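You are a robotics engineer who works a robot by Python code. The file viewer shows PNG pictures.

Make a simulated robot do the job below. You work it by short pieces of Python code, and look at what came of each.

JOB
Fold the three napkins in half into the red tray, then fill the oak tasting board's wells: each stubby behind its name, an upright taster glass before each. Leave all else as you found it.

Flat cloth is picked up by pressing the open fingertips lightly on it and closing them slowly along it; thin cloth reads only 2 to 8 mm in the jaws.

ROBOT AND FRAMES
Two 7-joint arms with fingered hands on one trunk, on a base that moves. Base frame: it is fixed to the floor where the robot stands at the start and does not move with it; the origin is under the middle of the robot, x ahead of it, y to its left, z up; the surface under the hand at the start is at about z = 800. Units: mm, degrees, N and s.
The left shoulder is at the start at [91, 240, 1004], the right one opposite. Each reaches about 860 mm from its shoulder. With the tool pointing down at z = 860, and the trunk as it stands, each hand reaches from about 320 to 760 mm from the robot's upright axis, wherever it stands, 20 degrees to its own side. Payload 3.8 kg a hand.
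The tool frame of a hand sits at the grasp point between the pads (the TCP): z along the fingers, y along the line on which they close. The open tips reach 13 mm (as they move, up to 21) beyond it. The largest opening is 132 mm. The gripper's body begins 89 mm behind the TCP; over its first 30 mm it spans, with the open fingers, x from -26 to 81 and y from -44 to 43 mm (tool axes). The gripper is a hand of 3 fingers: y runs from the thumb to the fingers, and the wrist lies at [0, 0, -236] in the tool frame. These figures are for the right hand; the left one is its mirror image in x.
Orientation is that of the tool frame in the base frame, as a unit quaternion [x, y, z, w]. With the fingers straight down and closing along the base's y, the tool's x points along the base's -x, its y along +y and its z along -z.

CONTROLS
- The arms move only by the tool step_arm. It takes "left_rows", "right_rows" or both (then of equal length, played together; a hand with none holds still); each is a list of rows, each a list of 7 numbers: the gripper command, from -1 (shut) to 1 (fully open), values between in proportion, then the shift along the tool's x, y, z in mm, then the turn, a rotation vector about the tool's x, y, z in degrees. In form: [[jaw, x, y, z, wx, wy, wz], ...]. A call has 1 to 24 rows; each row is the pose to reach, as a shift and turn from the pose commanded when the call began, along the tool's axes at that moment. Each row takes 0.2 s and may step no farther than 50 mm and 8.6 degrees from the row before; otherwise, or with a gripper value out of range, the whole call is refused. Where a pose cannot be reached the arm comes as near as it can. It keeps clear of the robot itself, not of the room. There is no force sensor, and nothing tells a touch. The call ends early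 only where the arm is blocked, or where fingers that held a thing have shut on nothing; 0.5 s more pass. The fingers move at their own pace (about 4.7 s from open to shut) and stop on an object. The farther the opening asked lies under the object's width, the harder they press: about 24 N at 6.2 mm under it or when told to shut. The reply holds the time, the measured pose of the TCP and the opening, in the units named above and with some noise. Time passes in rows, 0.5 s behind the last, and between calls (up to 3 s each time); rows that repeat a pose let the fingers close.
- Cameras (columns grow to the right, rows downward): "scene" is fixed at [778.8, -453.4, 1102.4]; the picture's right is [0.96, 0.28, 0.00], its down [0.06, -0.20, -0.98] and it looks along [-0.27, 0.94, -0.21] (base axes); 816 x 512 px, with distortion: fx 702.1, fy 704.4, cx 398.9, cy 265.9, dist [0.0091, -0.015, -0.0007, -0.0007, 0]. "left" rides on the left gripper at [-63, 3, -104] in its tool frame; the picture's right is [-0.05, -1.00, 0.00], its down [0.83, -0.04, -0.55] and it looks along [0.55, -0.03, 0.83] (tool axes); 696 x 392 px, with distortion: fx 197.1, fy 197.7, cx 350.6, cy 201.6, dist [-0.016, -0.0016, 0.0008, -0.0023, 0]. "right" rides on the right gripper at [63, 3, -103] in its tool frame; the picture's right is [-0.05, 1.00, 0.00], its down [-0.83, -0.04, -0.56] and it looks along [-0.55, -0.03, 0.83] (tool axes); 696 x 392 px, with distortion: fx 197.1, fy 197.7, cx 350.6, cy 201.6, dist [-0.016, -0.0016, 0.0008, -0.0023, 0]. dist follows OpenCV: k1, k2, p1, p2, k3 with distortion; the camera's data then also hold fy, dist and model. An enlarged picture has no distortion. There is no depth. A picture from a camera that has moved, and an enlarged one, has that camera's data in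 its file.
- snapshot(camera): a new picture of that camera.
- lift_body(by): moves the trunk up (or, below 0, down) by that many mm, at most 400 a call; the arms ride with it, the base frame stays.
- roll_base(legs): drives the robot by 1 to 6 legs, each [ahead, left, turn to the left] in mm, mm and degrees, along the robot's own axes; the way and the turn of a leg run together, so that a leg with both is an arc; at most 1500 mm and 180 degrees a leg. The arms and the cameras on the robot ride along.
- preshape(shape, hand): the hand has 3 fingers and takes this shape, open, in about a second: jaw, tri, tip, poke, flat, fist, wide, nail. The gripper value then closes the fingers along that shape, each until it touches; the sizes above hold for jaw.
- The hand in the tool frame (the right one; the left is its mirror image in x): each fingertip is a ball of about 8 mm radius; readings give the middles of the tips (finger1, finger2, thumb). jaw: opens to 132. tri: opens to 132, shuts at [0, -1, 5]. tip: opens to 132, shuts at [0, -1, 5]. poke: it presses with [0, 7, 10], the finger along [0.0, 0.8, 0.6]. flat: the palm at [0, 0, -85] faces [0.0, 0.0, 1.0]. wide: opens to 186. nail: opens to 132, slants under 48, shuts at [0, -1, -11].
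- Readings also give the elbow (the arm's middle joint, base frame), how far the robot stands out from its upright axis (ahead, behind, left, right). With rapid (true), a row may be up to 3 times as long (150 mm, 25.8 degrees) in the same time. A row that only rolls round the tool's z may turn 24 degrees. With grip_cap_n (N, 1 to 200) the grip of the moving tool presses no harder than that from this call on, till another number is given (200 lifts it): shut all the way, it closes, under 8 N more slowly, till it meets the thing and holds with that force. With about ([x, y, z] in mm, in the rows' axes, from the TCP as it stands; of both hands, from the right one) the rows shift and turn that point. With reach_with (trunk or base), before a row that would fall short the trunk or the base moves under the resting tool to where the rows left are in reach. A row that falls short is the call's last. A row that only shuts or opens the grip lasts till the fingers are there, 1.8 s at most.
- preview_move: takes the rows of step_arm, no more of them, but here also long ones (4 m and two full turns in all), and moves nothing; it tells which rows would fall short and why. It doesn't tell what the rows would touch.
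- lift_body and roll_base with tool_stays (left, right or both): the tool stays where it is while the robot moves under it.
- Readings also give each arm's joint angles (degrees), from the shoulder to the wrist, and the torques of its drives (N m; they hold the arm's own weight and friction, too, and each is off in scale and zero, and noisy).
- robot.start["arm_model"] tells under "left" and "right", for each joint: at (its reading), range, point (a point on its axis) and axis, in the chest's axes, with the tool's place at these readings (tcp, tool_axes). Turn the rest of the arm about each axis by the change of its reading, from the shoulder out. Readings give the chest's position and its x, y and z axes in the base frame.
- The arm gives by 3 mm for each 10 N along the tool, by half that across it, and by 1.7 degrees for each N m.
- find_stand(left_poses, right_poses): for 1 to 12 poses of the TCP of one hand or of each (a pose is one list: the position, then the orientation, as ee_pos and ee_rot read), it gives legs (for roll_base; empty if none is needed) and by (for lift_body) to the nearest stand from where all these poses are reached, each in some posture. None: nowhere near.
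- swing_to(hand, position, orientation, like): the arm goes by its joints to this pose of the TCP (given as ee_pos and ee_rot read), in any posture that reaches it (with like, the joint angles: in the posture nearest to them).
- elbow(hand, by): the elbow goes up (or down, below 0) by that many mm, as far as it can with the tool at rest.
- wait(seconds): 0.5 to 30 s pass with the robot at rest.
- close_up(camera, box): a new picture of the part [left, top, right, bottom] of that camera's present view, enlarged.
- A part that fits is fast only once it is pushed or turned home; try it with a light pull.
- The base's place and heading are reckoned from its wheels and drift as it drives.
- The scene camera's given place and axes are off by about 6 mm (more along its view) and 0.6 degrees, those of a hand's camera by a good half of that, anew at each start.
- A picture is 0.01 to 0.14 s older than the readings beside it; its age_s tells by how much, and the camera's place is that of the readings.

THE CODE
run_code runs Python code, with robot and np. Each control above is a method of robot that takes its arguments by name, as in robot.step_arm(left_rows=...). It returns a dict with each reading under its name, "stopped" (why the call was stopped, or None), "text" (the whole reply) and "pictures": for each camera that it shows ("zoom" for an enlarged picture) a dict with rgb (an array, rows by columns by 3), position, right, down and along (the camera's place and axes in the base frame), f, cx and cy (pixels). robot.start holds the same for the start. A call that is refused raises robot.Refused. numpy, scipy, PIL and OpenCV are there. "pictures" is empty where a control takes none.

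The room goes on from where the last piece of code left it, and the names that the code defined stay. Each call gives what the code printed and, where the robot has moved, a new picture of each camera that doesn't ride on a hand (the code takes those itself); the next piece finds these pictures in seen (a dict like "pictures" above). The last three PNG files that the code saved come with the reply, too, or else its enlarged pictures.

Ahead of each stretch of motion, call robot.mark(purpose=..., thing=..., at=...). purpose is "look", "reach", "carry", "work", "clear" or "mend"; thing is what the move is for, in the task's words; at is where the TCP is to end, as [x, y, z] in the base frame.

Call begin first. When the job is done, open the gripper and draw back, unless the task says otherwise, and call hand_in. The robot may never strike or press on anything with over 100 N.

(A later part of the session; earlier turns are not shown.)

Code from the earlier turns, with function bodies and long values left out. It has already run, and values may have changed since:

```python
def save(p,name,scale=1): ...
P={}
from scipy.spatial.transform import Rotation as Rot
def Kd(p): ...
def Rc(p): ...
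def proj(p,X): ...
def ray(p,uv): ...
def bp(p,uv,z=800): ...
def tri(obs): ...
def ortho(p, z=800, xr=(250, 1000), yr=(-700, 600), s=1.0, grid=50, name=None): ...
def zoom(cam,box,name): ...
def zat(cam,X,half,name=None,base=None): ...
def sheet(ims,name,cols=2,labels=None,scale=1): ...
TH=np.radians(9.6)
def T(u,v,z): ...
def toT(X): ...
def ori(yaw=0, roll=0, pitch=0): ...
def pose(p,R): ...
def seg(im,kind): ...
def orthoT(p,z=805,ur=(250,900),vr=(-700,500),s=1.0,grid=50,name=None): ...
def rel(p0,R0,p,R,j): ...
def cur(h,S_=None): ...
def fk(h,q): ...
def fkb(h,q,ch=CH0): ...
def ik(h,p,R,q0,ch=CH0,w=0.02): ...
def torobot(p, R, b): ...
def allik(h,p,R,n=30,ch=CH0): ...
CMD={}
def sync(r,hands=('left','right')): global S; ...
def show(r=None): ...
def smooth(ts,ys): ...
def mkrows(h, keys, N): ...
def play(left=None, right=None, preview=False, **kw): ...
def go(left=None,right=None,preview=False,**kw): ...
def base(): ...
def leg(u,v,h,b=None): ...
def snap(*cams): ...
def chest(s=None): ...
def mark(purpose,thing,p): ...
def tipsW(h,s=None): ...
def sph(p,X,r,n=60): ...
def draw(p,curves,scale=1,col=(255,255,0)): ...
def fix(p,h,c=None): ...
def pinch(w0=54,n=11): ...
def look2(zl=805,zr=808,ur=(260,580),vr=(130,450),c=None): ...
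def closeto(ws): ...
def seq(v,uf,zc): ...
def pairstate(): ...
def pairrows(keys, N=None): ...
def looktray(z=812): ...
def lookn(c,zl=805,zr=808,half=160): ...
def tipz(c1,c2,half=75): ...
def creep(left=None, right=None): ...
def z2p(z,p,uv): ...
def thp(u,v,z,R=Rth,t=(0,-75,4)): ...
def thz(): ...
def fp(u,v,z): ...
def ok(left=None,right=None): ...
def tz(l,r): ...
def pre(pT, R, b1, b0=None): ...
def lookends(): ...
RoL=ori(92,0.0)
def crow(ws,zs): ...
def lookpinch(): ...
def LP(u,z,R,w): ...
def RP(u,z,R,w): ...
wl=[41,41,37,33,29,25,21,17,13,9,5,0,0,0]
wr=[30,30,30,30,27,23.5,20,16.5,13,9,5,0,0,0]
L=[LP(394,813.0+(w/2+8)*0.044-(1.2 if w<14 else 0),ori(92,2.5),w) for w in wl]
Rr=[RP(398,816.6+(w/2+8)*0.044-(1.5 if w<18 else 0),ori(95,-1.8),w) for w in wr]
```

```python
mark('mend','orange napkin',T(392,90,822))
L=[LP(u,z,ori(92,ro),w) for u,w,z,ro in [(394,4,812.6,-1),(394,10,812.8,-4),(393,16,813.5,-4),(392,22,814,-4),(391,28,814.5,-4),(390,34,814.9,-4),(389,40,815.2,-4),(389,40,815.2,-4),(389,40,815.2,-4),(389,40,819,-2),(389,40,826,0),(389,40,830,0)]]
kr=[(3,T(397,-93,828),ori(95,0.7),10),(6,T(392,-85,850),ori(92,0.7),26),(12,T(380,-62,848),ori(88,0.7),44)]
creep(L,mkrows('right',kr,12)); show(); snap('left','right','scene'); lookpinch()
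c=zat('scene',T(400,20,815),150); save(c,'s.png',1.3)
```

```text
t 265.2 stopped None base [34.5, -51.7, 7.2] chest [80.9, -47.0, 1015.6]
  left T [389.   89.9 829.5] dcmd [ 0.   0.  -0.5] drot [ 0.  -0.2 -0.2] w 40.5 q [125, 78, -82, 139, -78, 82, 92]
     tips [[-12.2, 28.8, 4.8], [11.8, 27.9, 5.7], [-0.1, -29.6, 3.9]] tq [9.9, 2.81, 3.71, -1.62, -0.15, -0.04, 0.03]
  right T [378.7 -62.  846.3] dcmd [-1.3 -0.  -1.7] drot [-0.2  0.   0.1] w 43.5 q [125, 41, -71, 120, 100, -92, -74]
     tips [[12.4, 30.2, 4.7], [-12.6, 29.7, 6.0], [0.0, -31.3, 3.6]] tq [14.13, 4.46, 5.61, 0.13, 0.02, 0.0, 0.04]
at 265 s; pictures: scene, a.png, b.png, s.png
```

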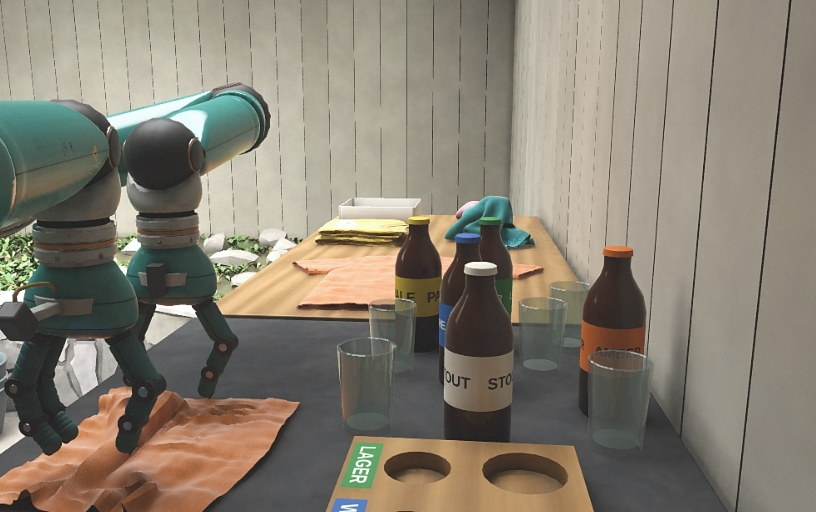

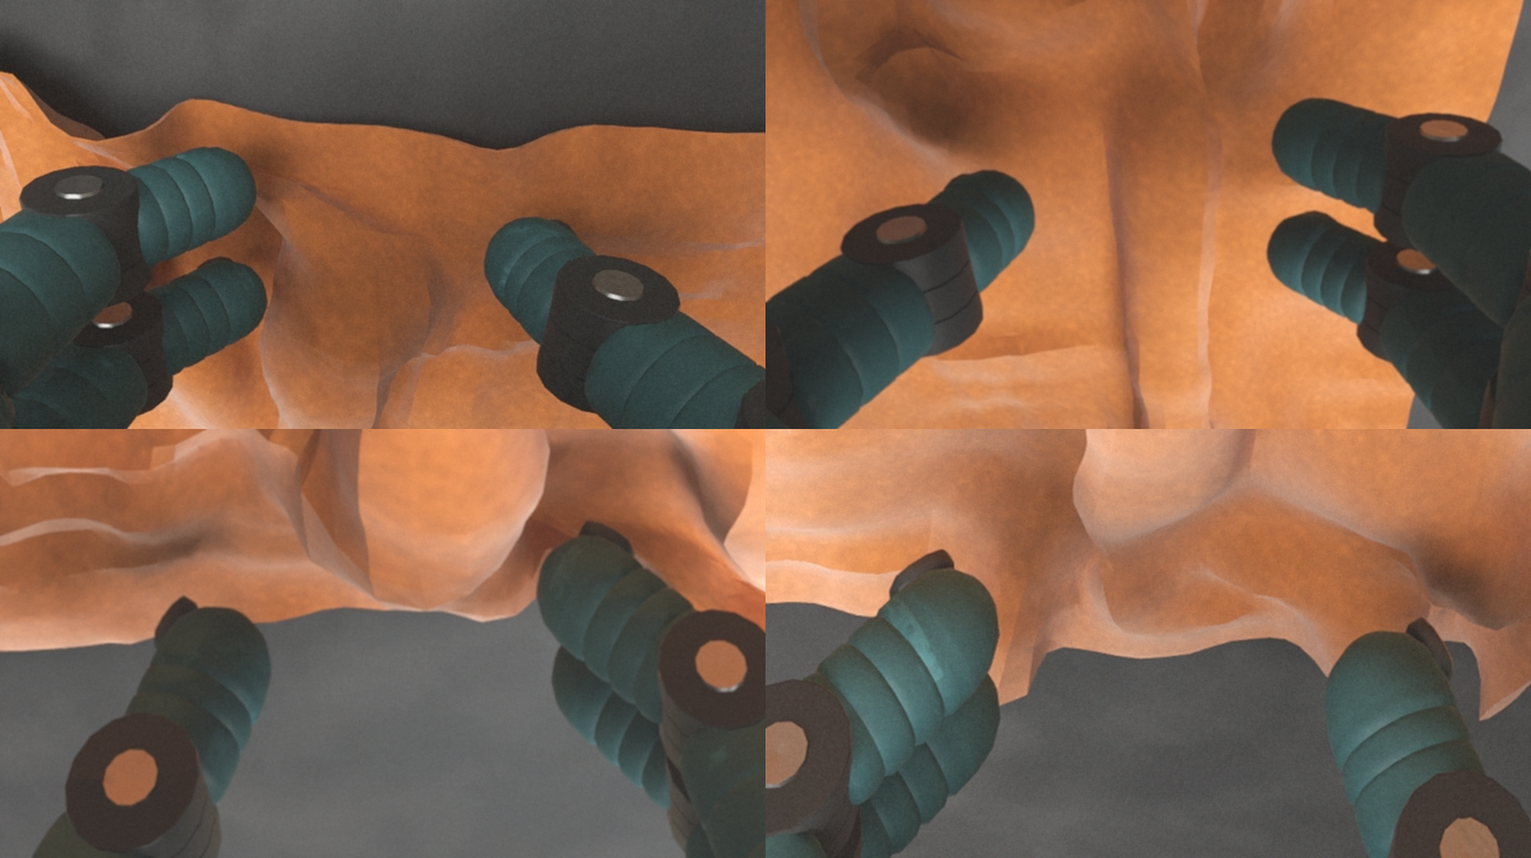

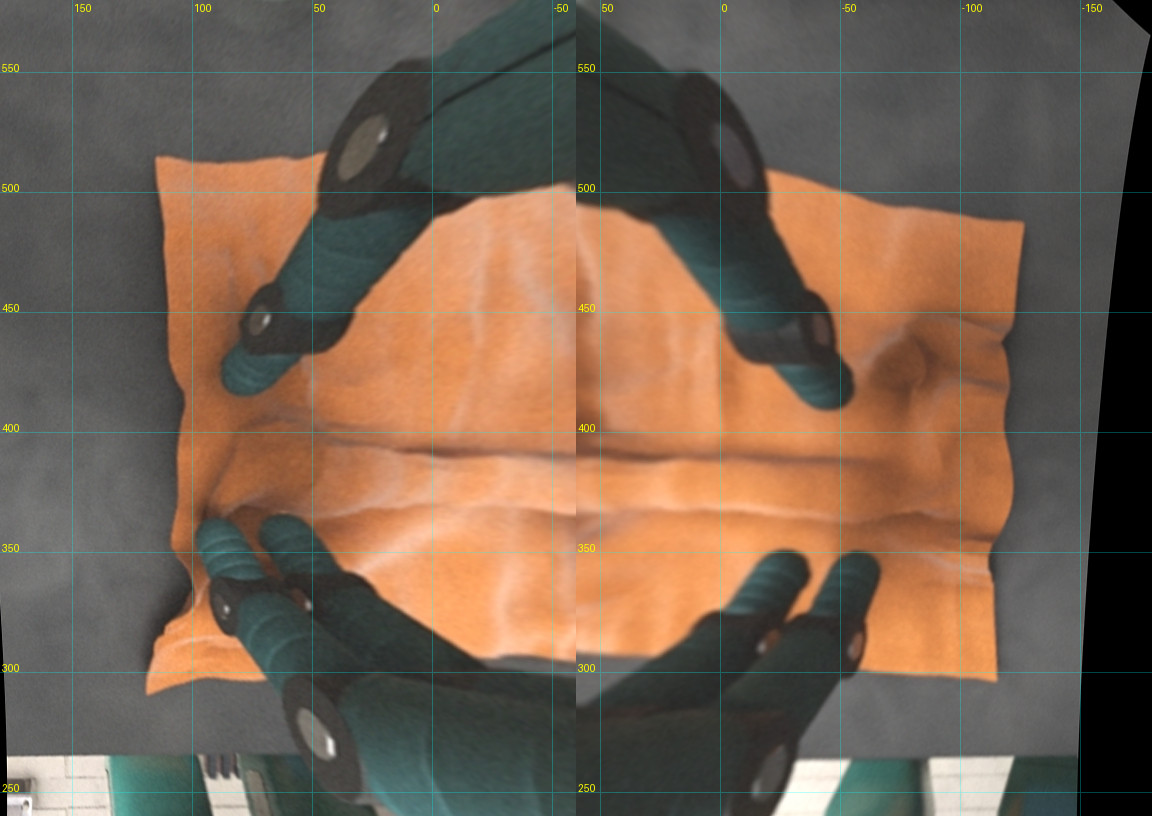

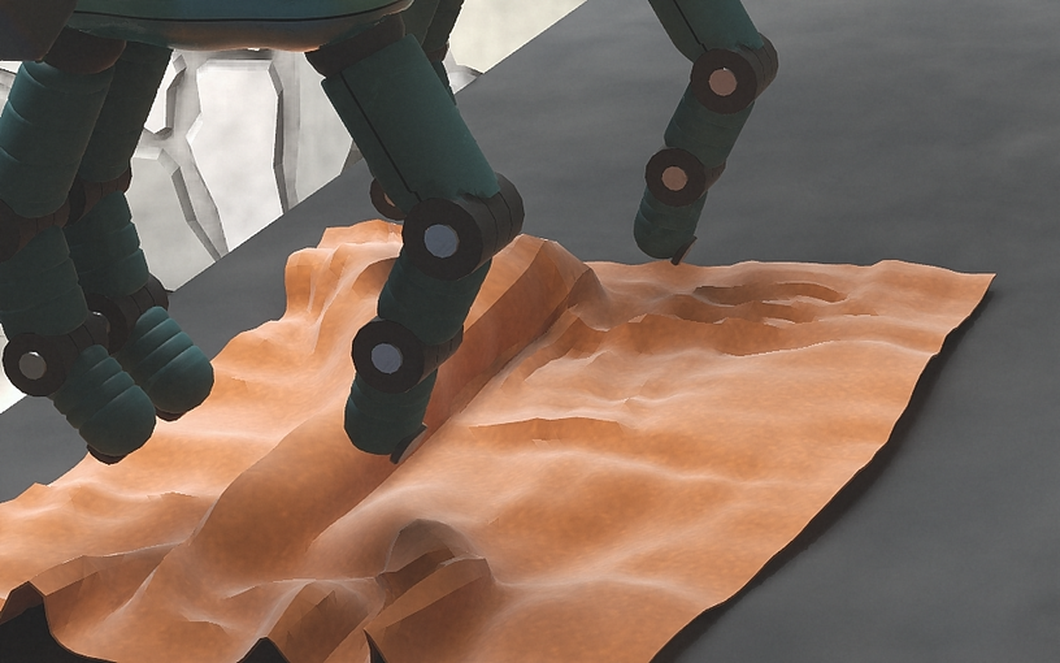

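```python
RoL=ori(90,0); RoR=ori(88,0.4)
mark('mend','orange napkin',T(399,71,813.5))
kl=[(3,T(392,80,846),RoL,32),(6,T(396,71,840),RoL,27),(12,T(399,71,813.6),RoL,27)]
kr=[(3,T(392,-62,852),RoR,32),(6,T(398,-62,844),RoR,27),(12,T(401,-62,817.3),RoR,27)]
if ok(kl,kr):
    go(kl,kr); show(); snap('left','right','scene'); lookpinch()
    c=zat('scene',T(400,20,815),150); save(c,'s.png',1.3)
```

```text
t 268.0 stopped None base [34.5, -51.8, 7.2] chest [80.4, -47.3, 1015.0]
  left T [398.4  71.1 814.7] dcmd [-0.6  0.1  1.1] drot [-0.  -0.   0.1] w 28.0 q [125, 73, -84, 136, -81, 80, 92]
     tips [[-12.3, 20.6, 4.8], [11.6, 20.6, 4.9], [-0.3, -23.0, 4.0]] tq [9.78, 2.49, 3.25, -1.68, -0.3, 0.0, -0.06]
  right T [399.9 -62.4 818.4] dcmd [-1.1 -0.4  1.1] drot [-0.  -0.3  0.1] w 27.0 q [121, 41, -73, 117, 96, -91, -78]
     tips [[12.4, 21.8, 5.2], [-12.1, 20.6, 5.5], [-0.4, -22.3, 4.1]] tq [12.22, 3.56, 3.72, 0.4, -0.02, 0.19, 0.05]
at 268 s; pictures: scene, a.png, b.png, s.png
```

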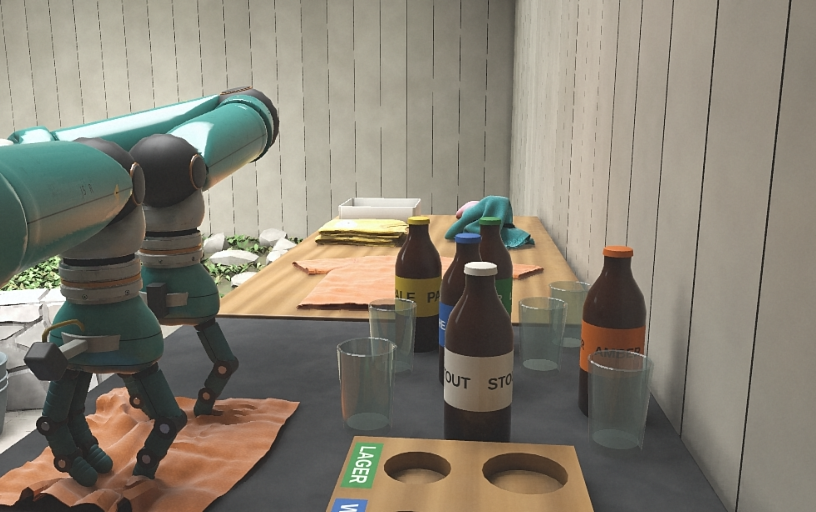

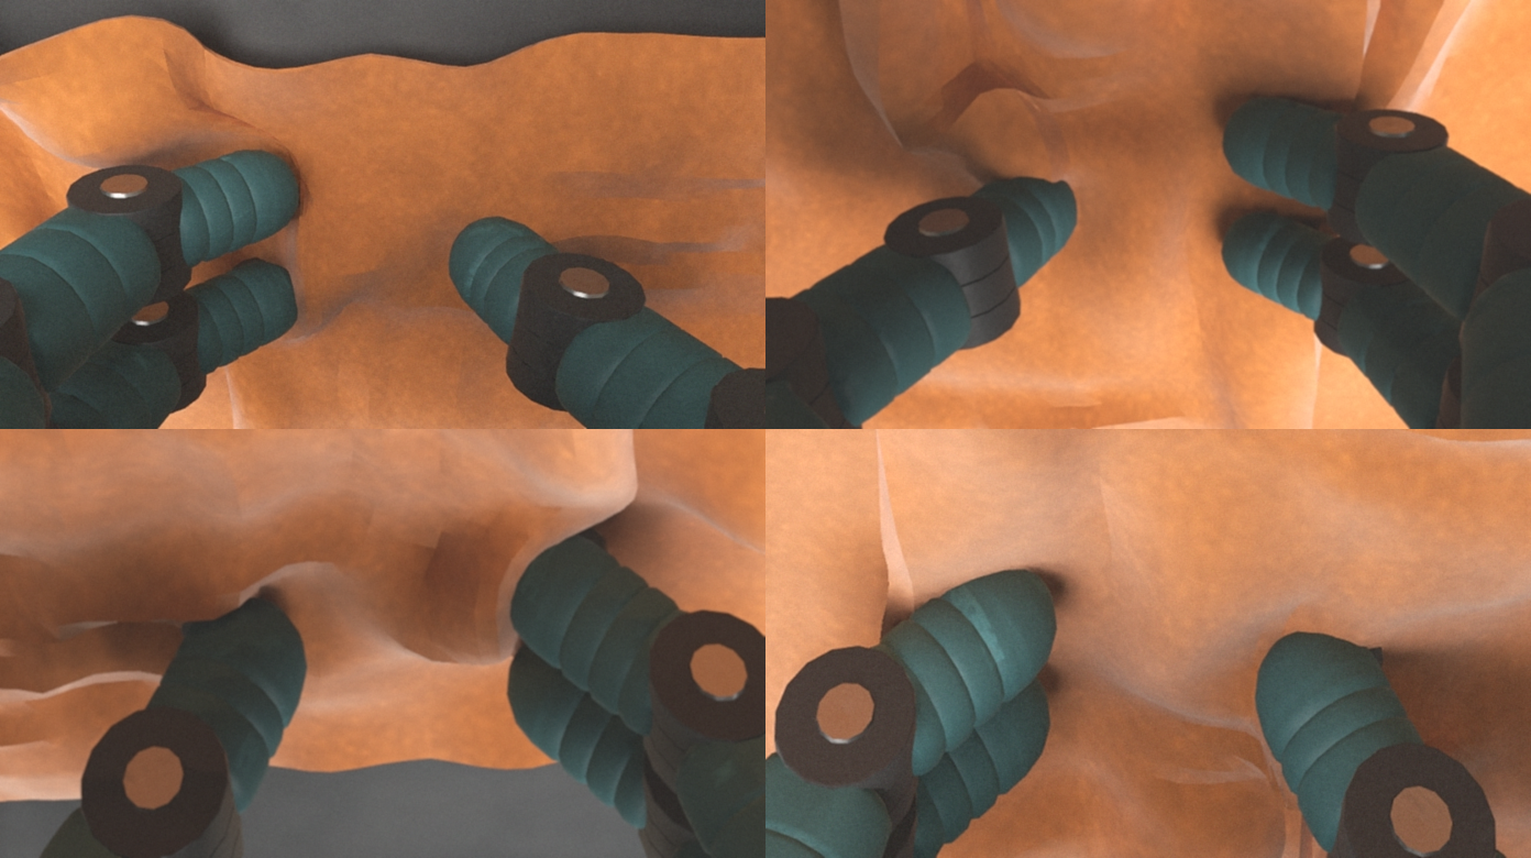

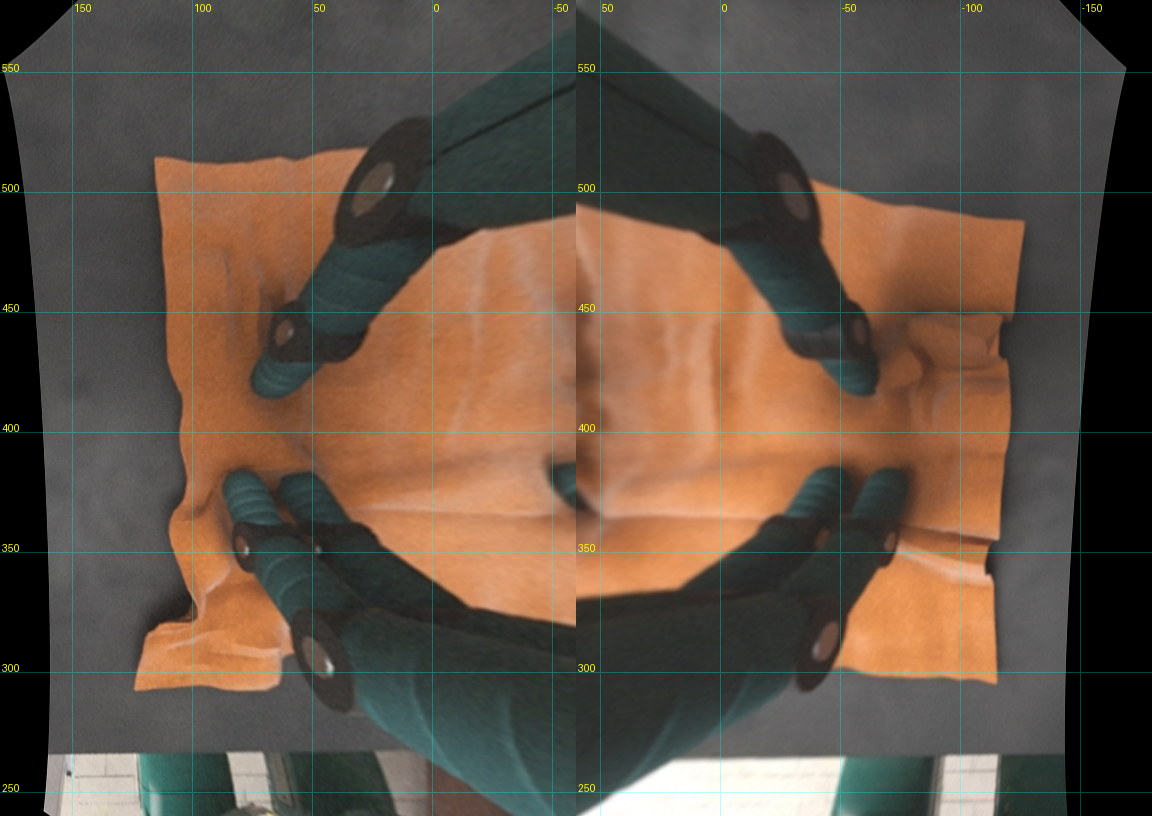

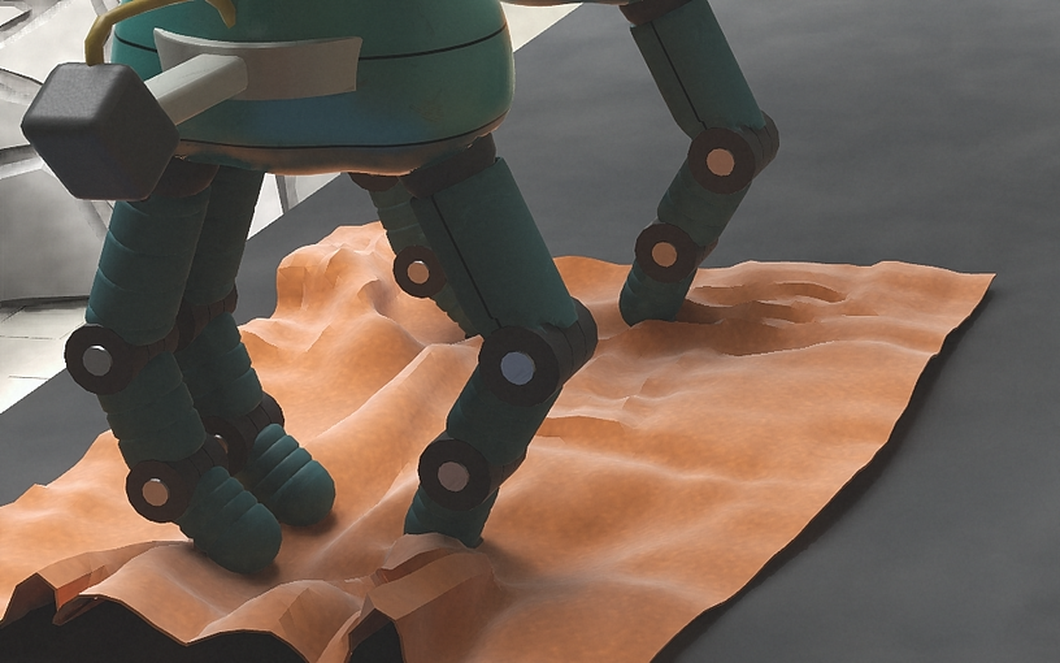

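```python
mark('work','orange napkin',T(399,71,811.5))
ws=[27,23.5,20,16.5,13,9.5,6,0,0,0]
zs=[813.2,813,812.6,812.2,811.8,811.4,811.2,811.2,811.2,811.2]
L=[(T(399,71,z),ori(90,0.6),w) for w,z in zip(ws,zs)]; Rr=[(T(401,-62,z+3.6),ori(88,1.2),w) for w,z in zip(ws,zs)]
creep(L,Rr); show(); snap('left','right','scene'); lookpinch()
c=zat('scene',T(400,20,815),150); save(c,'s.png',1.3)
```

```text
t 271.7 stopped None base [34.5, -51.7, 7.2] chest [80.2, -47.1, 1015.0]
  left T [398.2  71.5 812.9] dcmd [-0.8  0.5  1.7] drot [-0.  -0.2  0.1] w 4.0 q [125, 73, -84, 136, -81, 80, 91]
     tips [[-12.1, 3.9, 1.8], [12.3, 7.0, 3.9], [0.3, -4.1, 1.3]] tq [9.84, 2.44, 3.07, -1.38, -0.43, -0.23, 0.05]
  right T [398.4 -62.  815.6] dcmd [-2.6 -0.   0.8] drot [-0.1 -0.1  0.3] w 5.2 q [121, 41, -73, 116, 96, -90, -78]
     tips [[12.4, 5.4, 3.1], [-12.4, 6.8, 3.1], [-0.1, -4.4, 1.0]] tq [12.6, 4.49, 3.63, -0.3, -0.69, -0.31, 0.05]
at 272 s; pictures: scene, a.png, b.png, s.png
```

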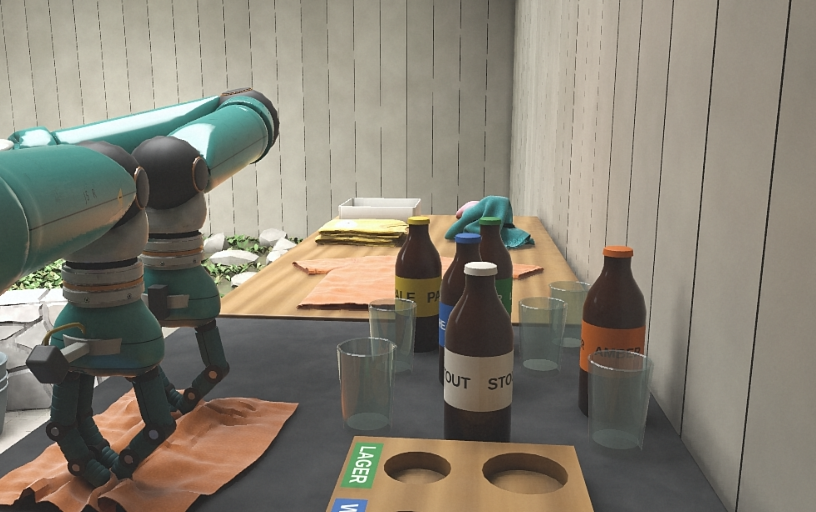

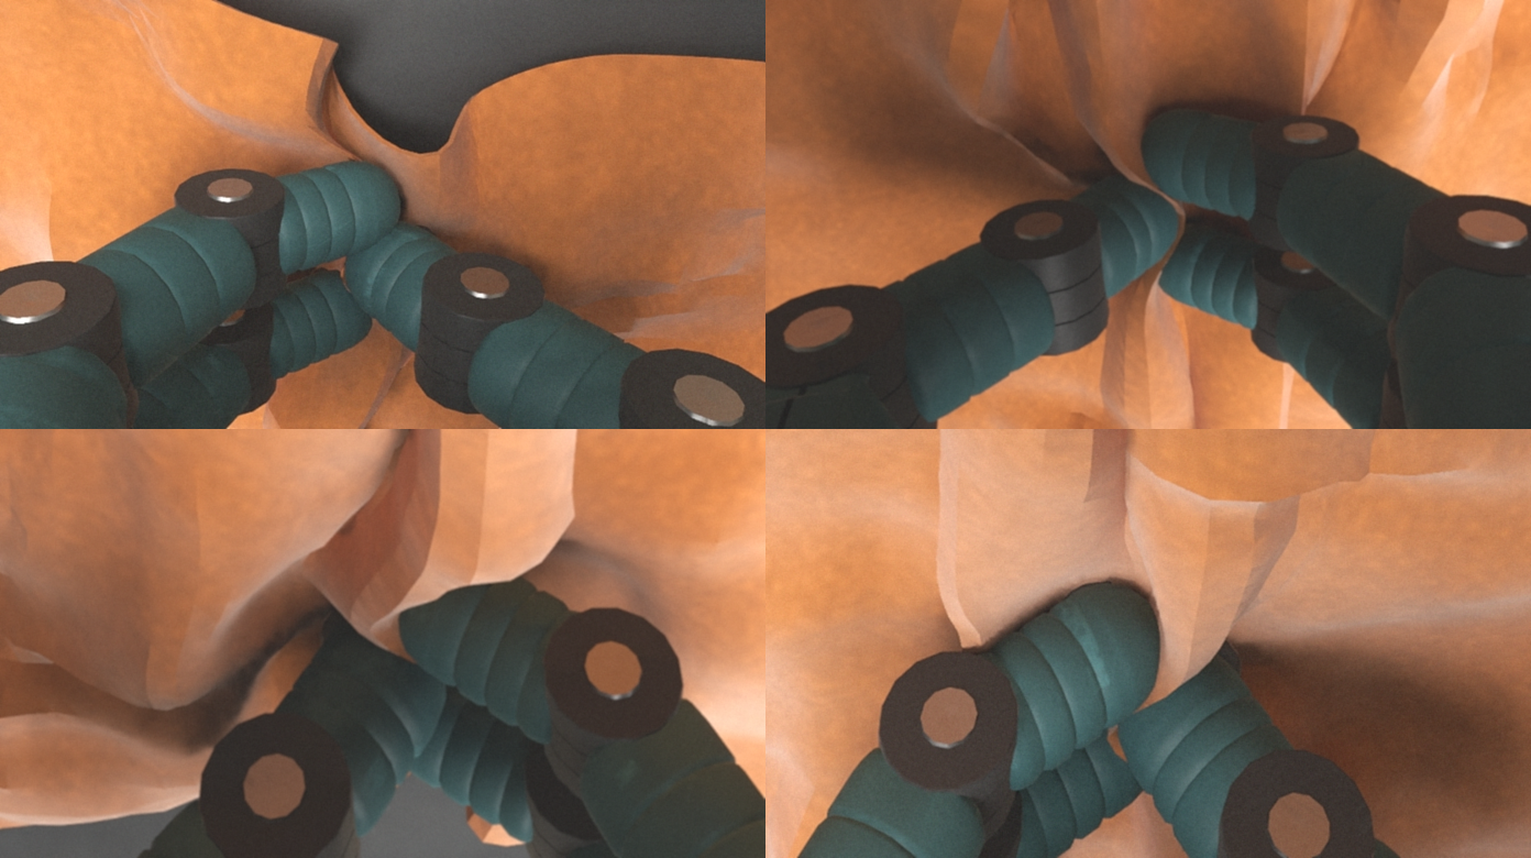

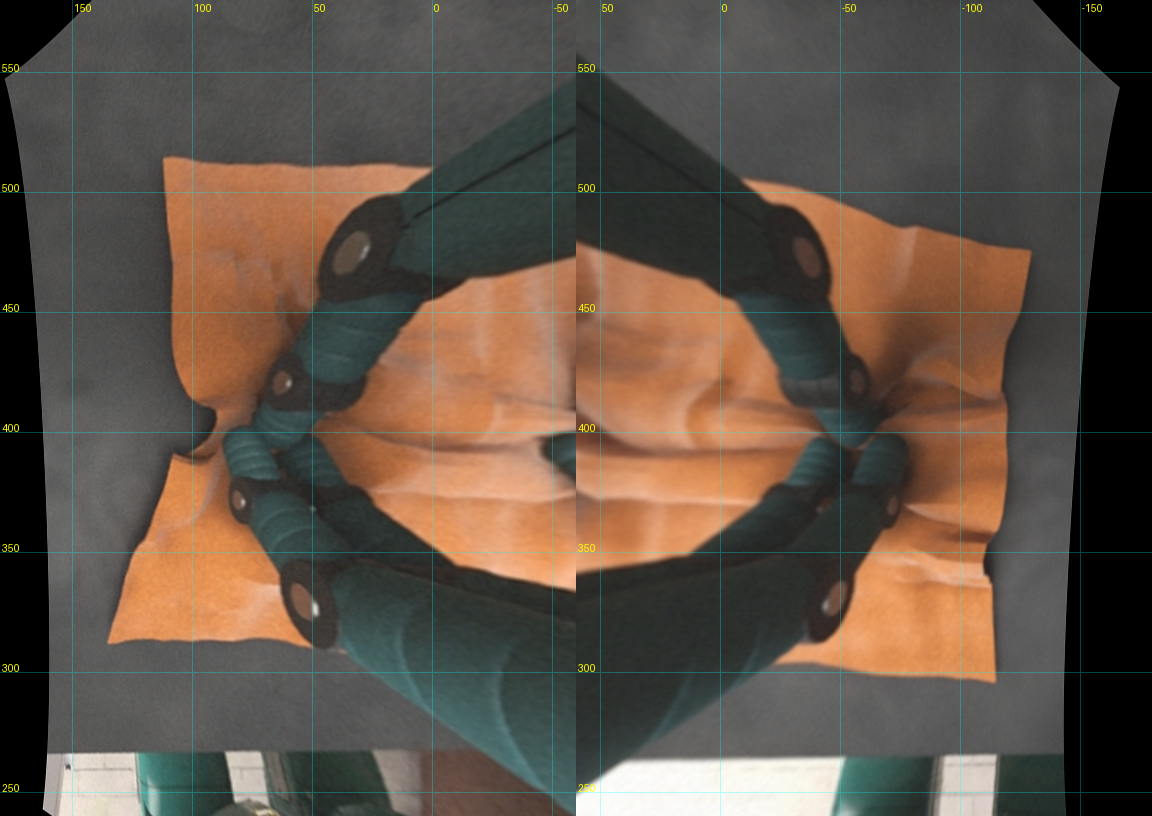

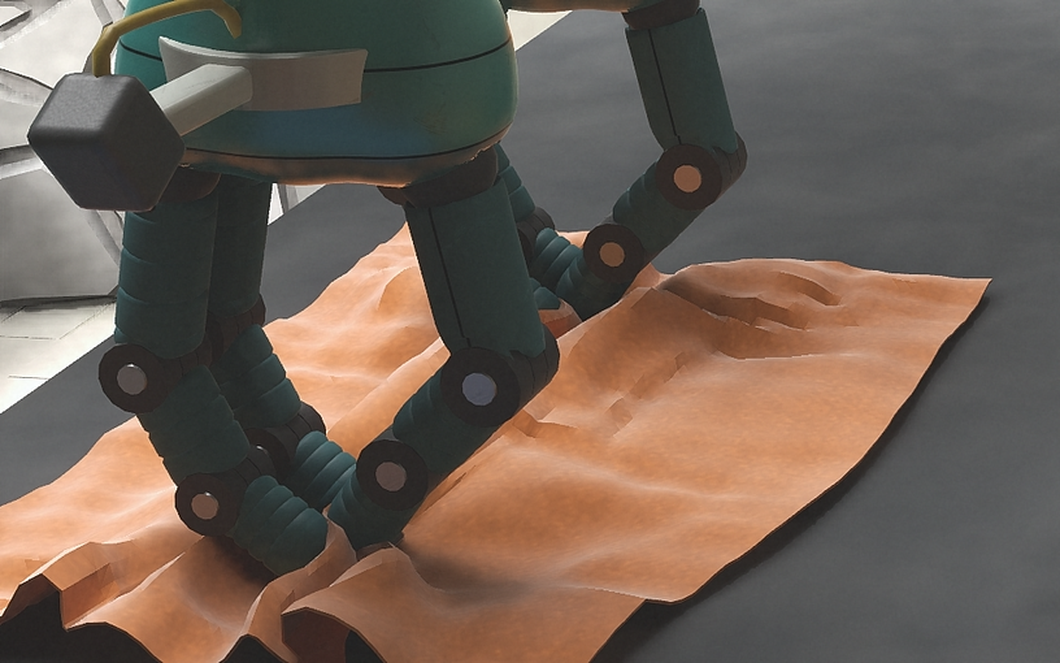

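```python
mark('work','orange napkin',T(398,74,975))
print(pairstate())
L,Rr=pairrows([(5,(399,4.5,840,90,0.5,136,3.6,0),0),(12,(398,4.5,910,90,0,139,3.6,0),0),(18,(398,4.5,975,90,0,140,3.6,0),0)])
creep(L,Rr); show(); snap('left','right','scene')
sheet([P['left']['rgb'],P['right']['rgb']],'a.png',1,scale=1.6)
c=zat('scene',T(400,0,900),170); save(c,'s.png',1.3)
```

```text
[ 4.00000000e+02  4.50000000e+00  8.13000000e+02  9.08615257e+01
  6.00000000e-01  1.33015037e+02  3.60000000e+00 -8.61525735e-01]
t 275.6 stopped None base [34.5, -51.7, 7.2] chest [81.3, -47.0, 1014.8]
  left T [397.5  74.6 972.8] dcmd [-0.5  0.1 -0.4] drot [0.2 0.  0.1] w 2.2 q [142, 76, -73, 125, -57, 97, 86]
     tips [[-11.8, 2.3, 2.1], [12.3, 5.5, 4.5], [0.3, -4.1, 1.3]] tq [10.22, 0.58, 3.49, -4.31, 0.04, 0.14, 0.02]
  right T [396.4 -65.3 975.3] dcmd [-1.6  0.2 -1.5] drot [ 0.1  0.2 -0.2] w 4.8 q [136, 43, -61, 108, 114, -103, -82]
     tips [[12.4, 5.4, 3.1], [-11.9, 5.3, 2.7], [-0.1, -4.4, 1.0]] tq [14.07, 3.58, 5.16, -1.44, 0.06, -0.09, 0.01]
at 277 s; pictures: scene, a.png, s.png
```

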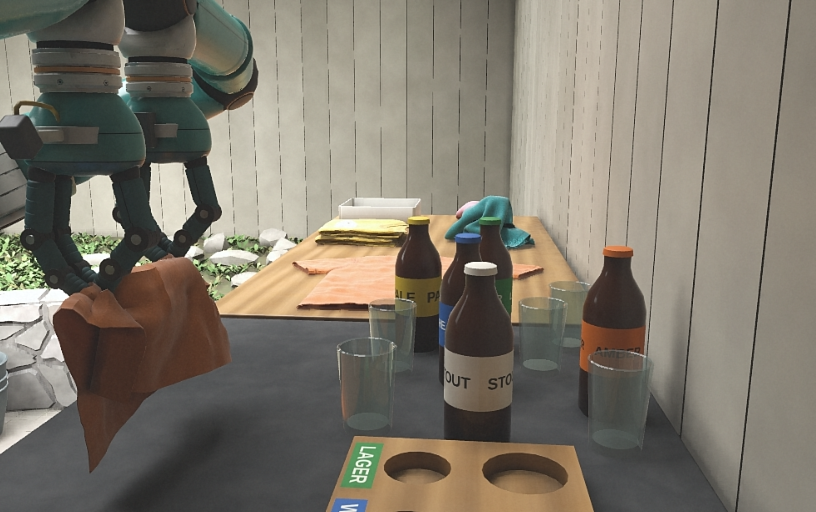

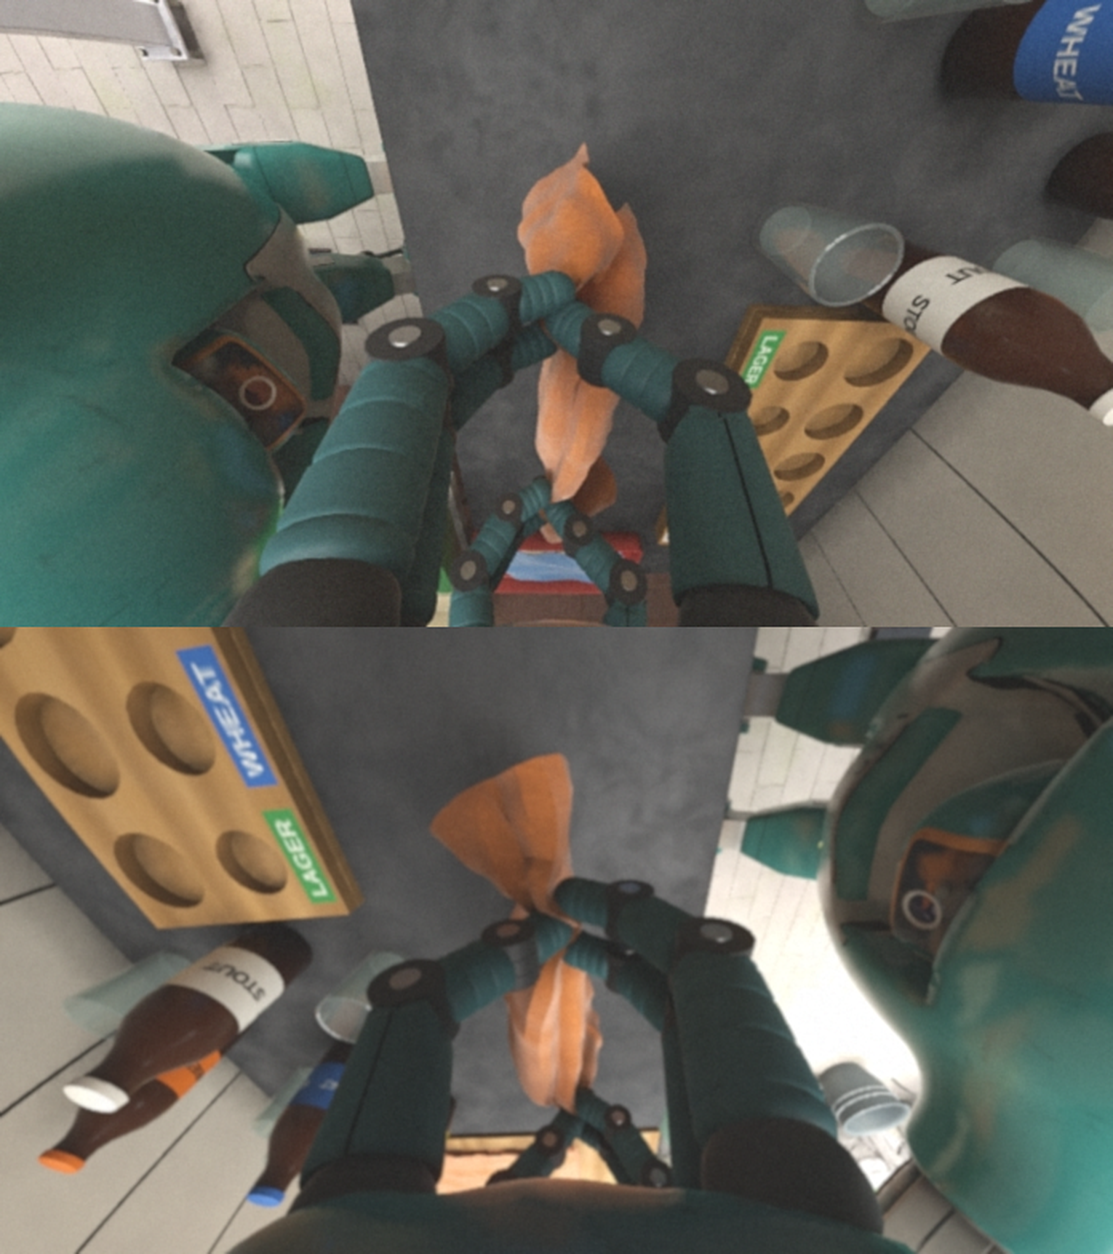

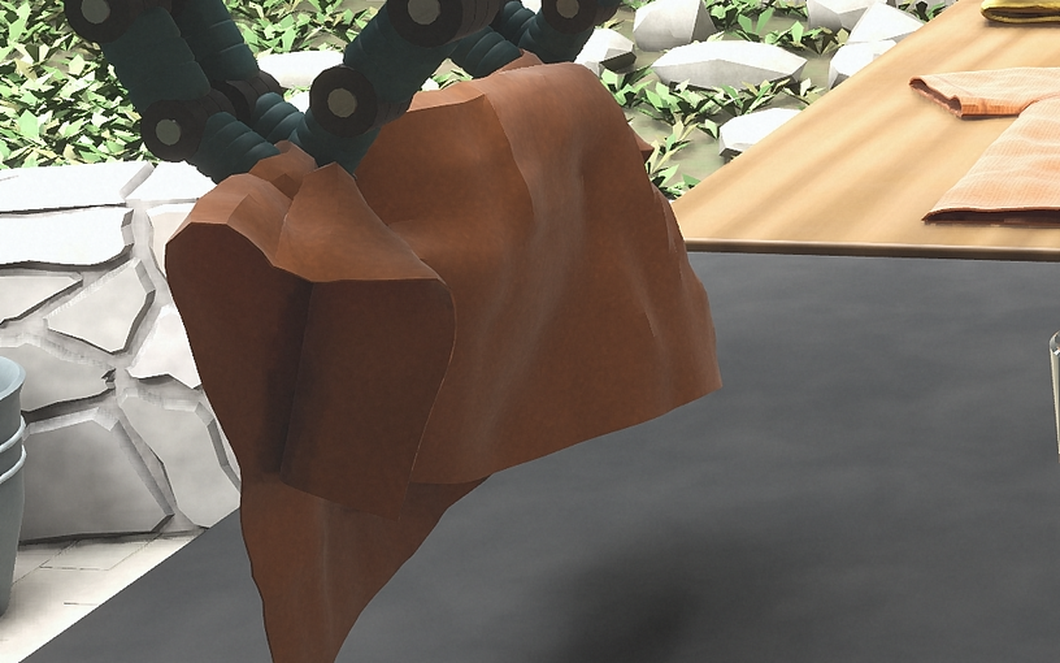

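```python
c=zoom('scene',(0,235,380,490),'sc9'); save(c,'s.png',1.5)
a=zat('left',T(400,110,900),75); b=zat('right',T(410,-110,920),80); sheet([a['rgb'],b['rgb']],'a.png',2)
def onv(p,uv,v):
    o=toT(p['position']); d=Rot.from_euler('z',-TH).apply(ray(p,uv)[0]); return o+d*(v-o[1])/d[1]
for nm,uv,vs in [('near-right corner',(91,472),(-120,-90,-60)),('far-left corner',(230,362),(80,110,130)),('far-right corner',(128,408),(-120,-90,-60)),('right pinch',(97,287),(-65,))]:
    print(nm,[np.round(onv(P['scene'],uv,v)).tolist() for v in vs])
```

```text
sc9 (510, 816, 3) {'position': array([ 778.8, -453.4, 1102.4]), 'right': array([0.96, 0.28, 0.  ]), 'down': array([ 0.059, -0.203, -0.978]), 'along': array([-0.273,  0.938, -0.211]), 'f': np.float64(1409.0), 'cx': np.float64(826.3), 'cy': np.float64(61.7), 'age_s': np.float64(0.052)}
near-right corner [[405.0, -120.0, 838.0], [386.0, -90.0, 821.0], [367.0, -60.0, 804.0]]
far-left corner [[442.0, 80.0, 855.0], [431.0, 110.0, 844.0], [423.0, 130.0, 836.0]]
far-right corner [[439.0, -120.0, 892.0], [422.0, -90.0, 878.0], [405.0, -60.0, 864.0]]
right pinch [[391.0, -65.0, 968.0]]
at 277 s; pictures: sc9.png, s.png, a.png
```

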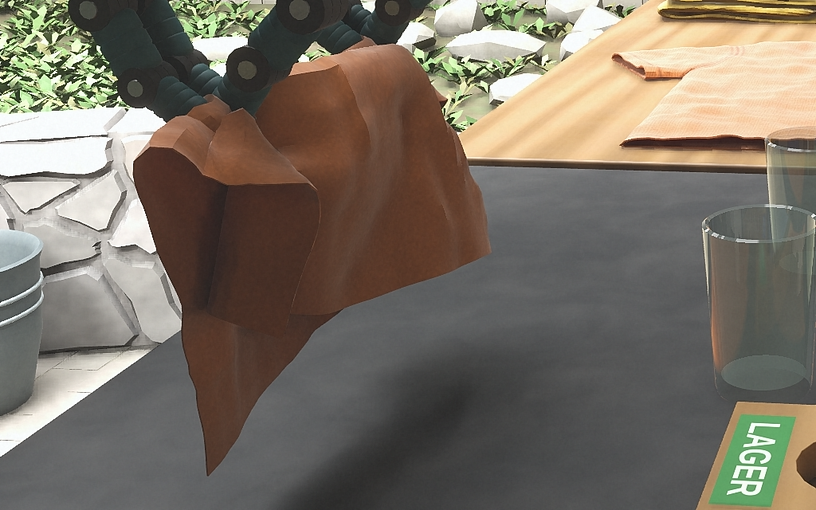

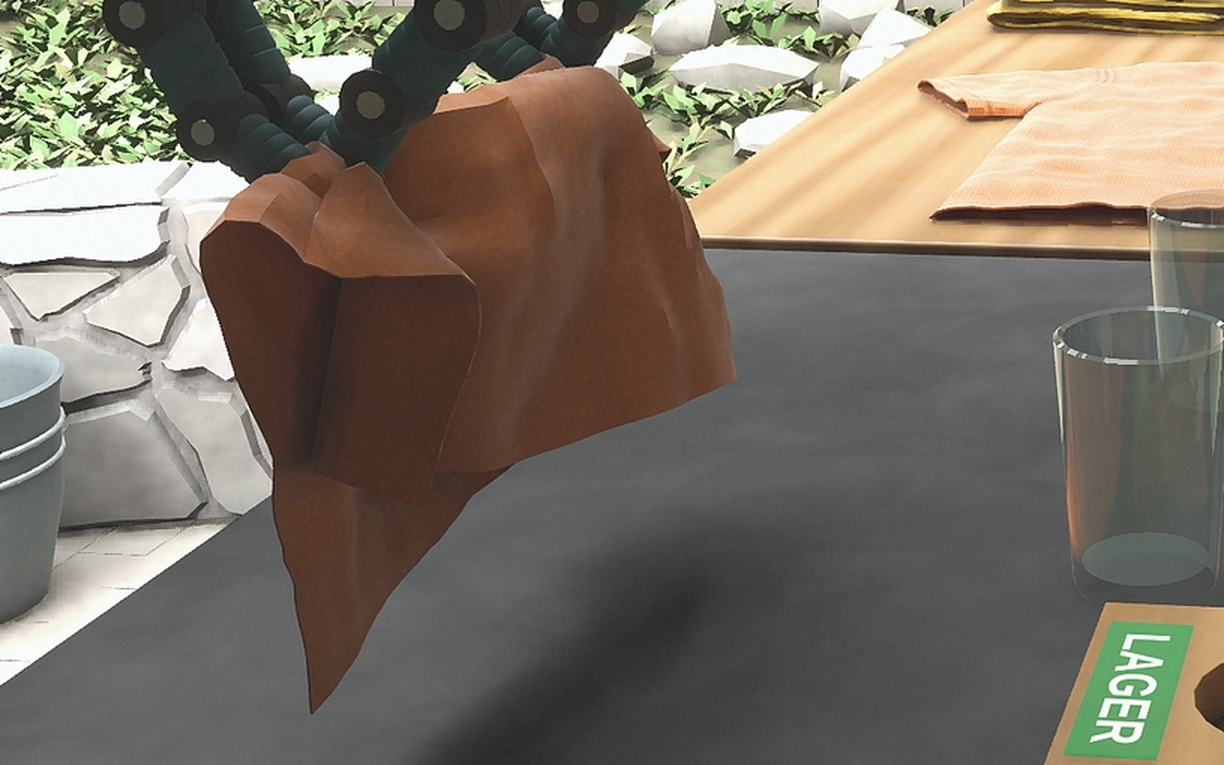

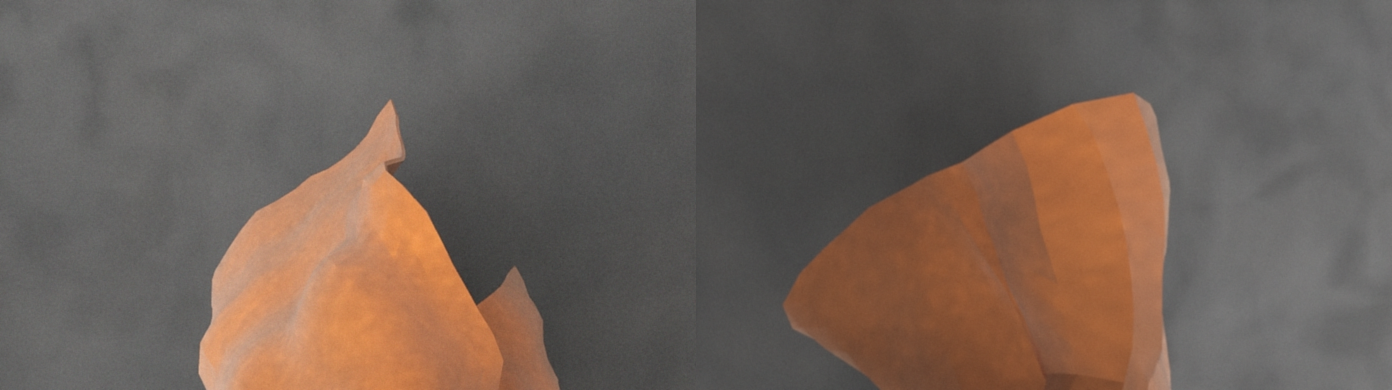

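```python
mark('mend','orange napkin',T(478,-65,822))
L,Rr=pairrows([(5,(345,4.5,950,90,0,139,3.6,0),0),(9,(348,4.5,905,90,0,139,3.6,0),0),(15,(415,4.5,865,90,0,139,0,0),0),(22,(478,4.5,828,90,0,139,-8,0),0)])
args={h+'_rows':[rel(*CMD[h],p,R,w/66-1) for p,R,w in s] for h,s in(('left',L),('right',Rr))}
t=robot.preview_move(**args)['text']; print(t[:400])
if 'every row' in t:
    creep(L,Rr); show(); snap('left','right','scene')
    sheet([P['left']['rgb'],P['right']['rgb']],'a.png',1,scale=1.6); lookends()
    c=zat('scene',T(420,0,815),170); save(c,'s.png',1.3)
```

```text
every row is in reach
left fingertips at the last pose, as now bent (base frame): [[455.0, 164.0, 830.0], [455.0, 140.0, 828.0], [463.0, 153.0, 831.0]]
right fingertips at the last pose, as now bent (base frame): [[477.0, 2.0, 819.0], [473.0, 26.0, 819.0], [485.0, 16.0, 821.0]]
t 282.1 stopped None base [34.5, -51.7, 7.2] chest [81.2, -46.8, 1015.4]
  left T [478.1  73.8 831.5] dcmd [ 0.1 -0.2 -0.5] drot [-0.1  0.1 -0. ] w 2.2 q [125, 71, -84, 119, -78, 83, 77]
     tips [[-11.8, 2.3, 2.1], [12.3, 5.5, 4.5], [0.3, -4.1, 1.3]] tq [12.55, 3.74, 4.52, -2.06, 0.02, 0.15, -0.04]
  right T [477.  -65.4 821.8] dcmd [-1.  -0.4 -2.2] drot [ 0.2 -0.1 -0.3] w 4.5 q [121, 41, -73, 102, 95, -92, -94]
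     tips [[12.4, 5.4, 3.1], [-11.9, 5.3, 2.7], [-0.1, -4.4, 1.0]] tq [15.35, 3.89, 5.57, 0.18, -0.06, 0.02, -0.02]
at 282 s; pictures: scene, a.png, b.png, s.png
```

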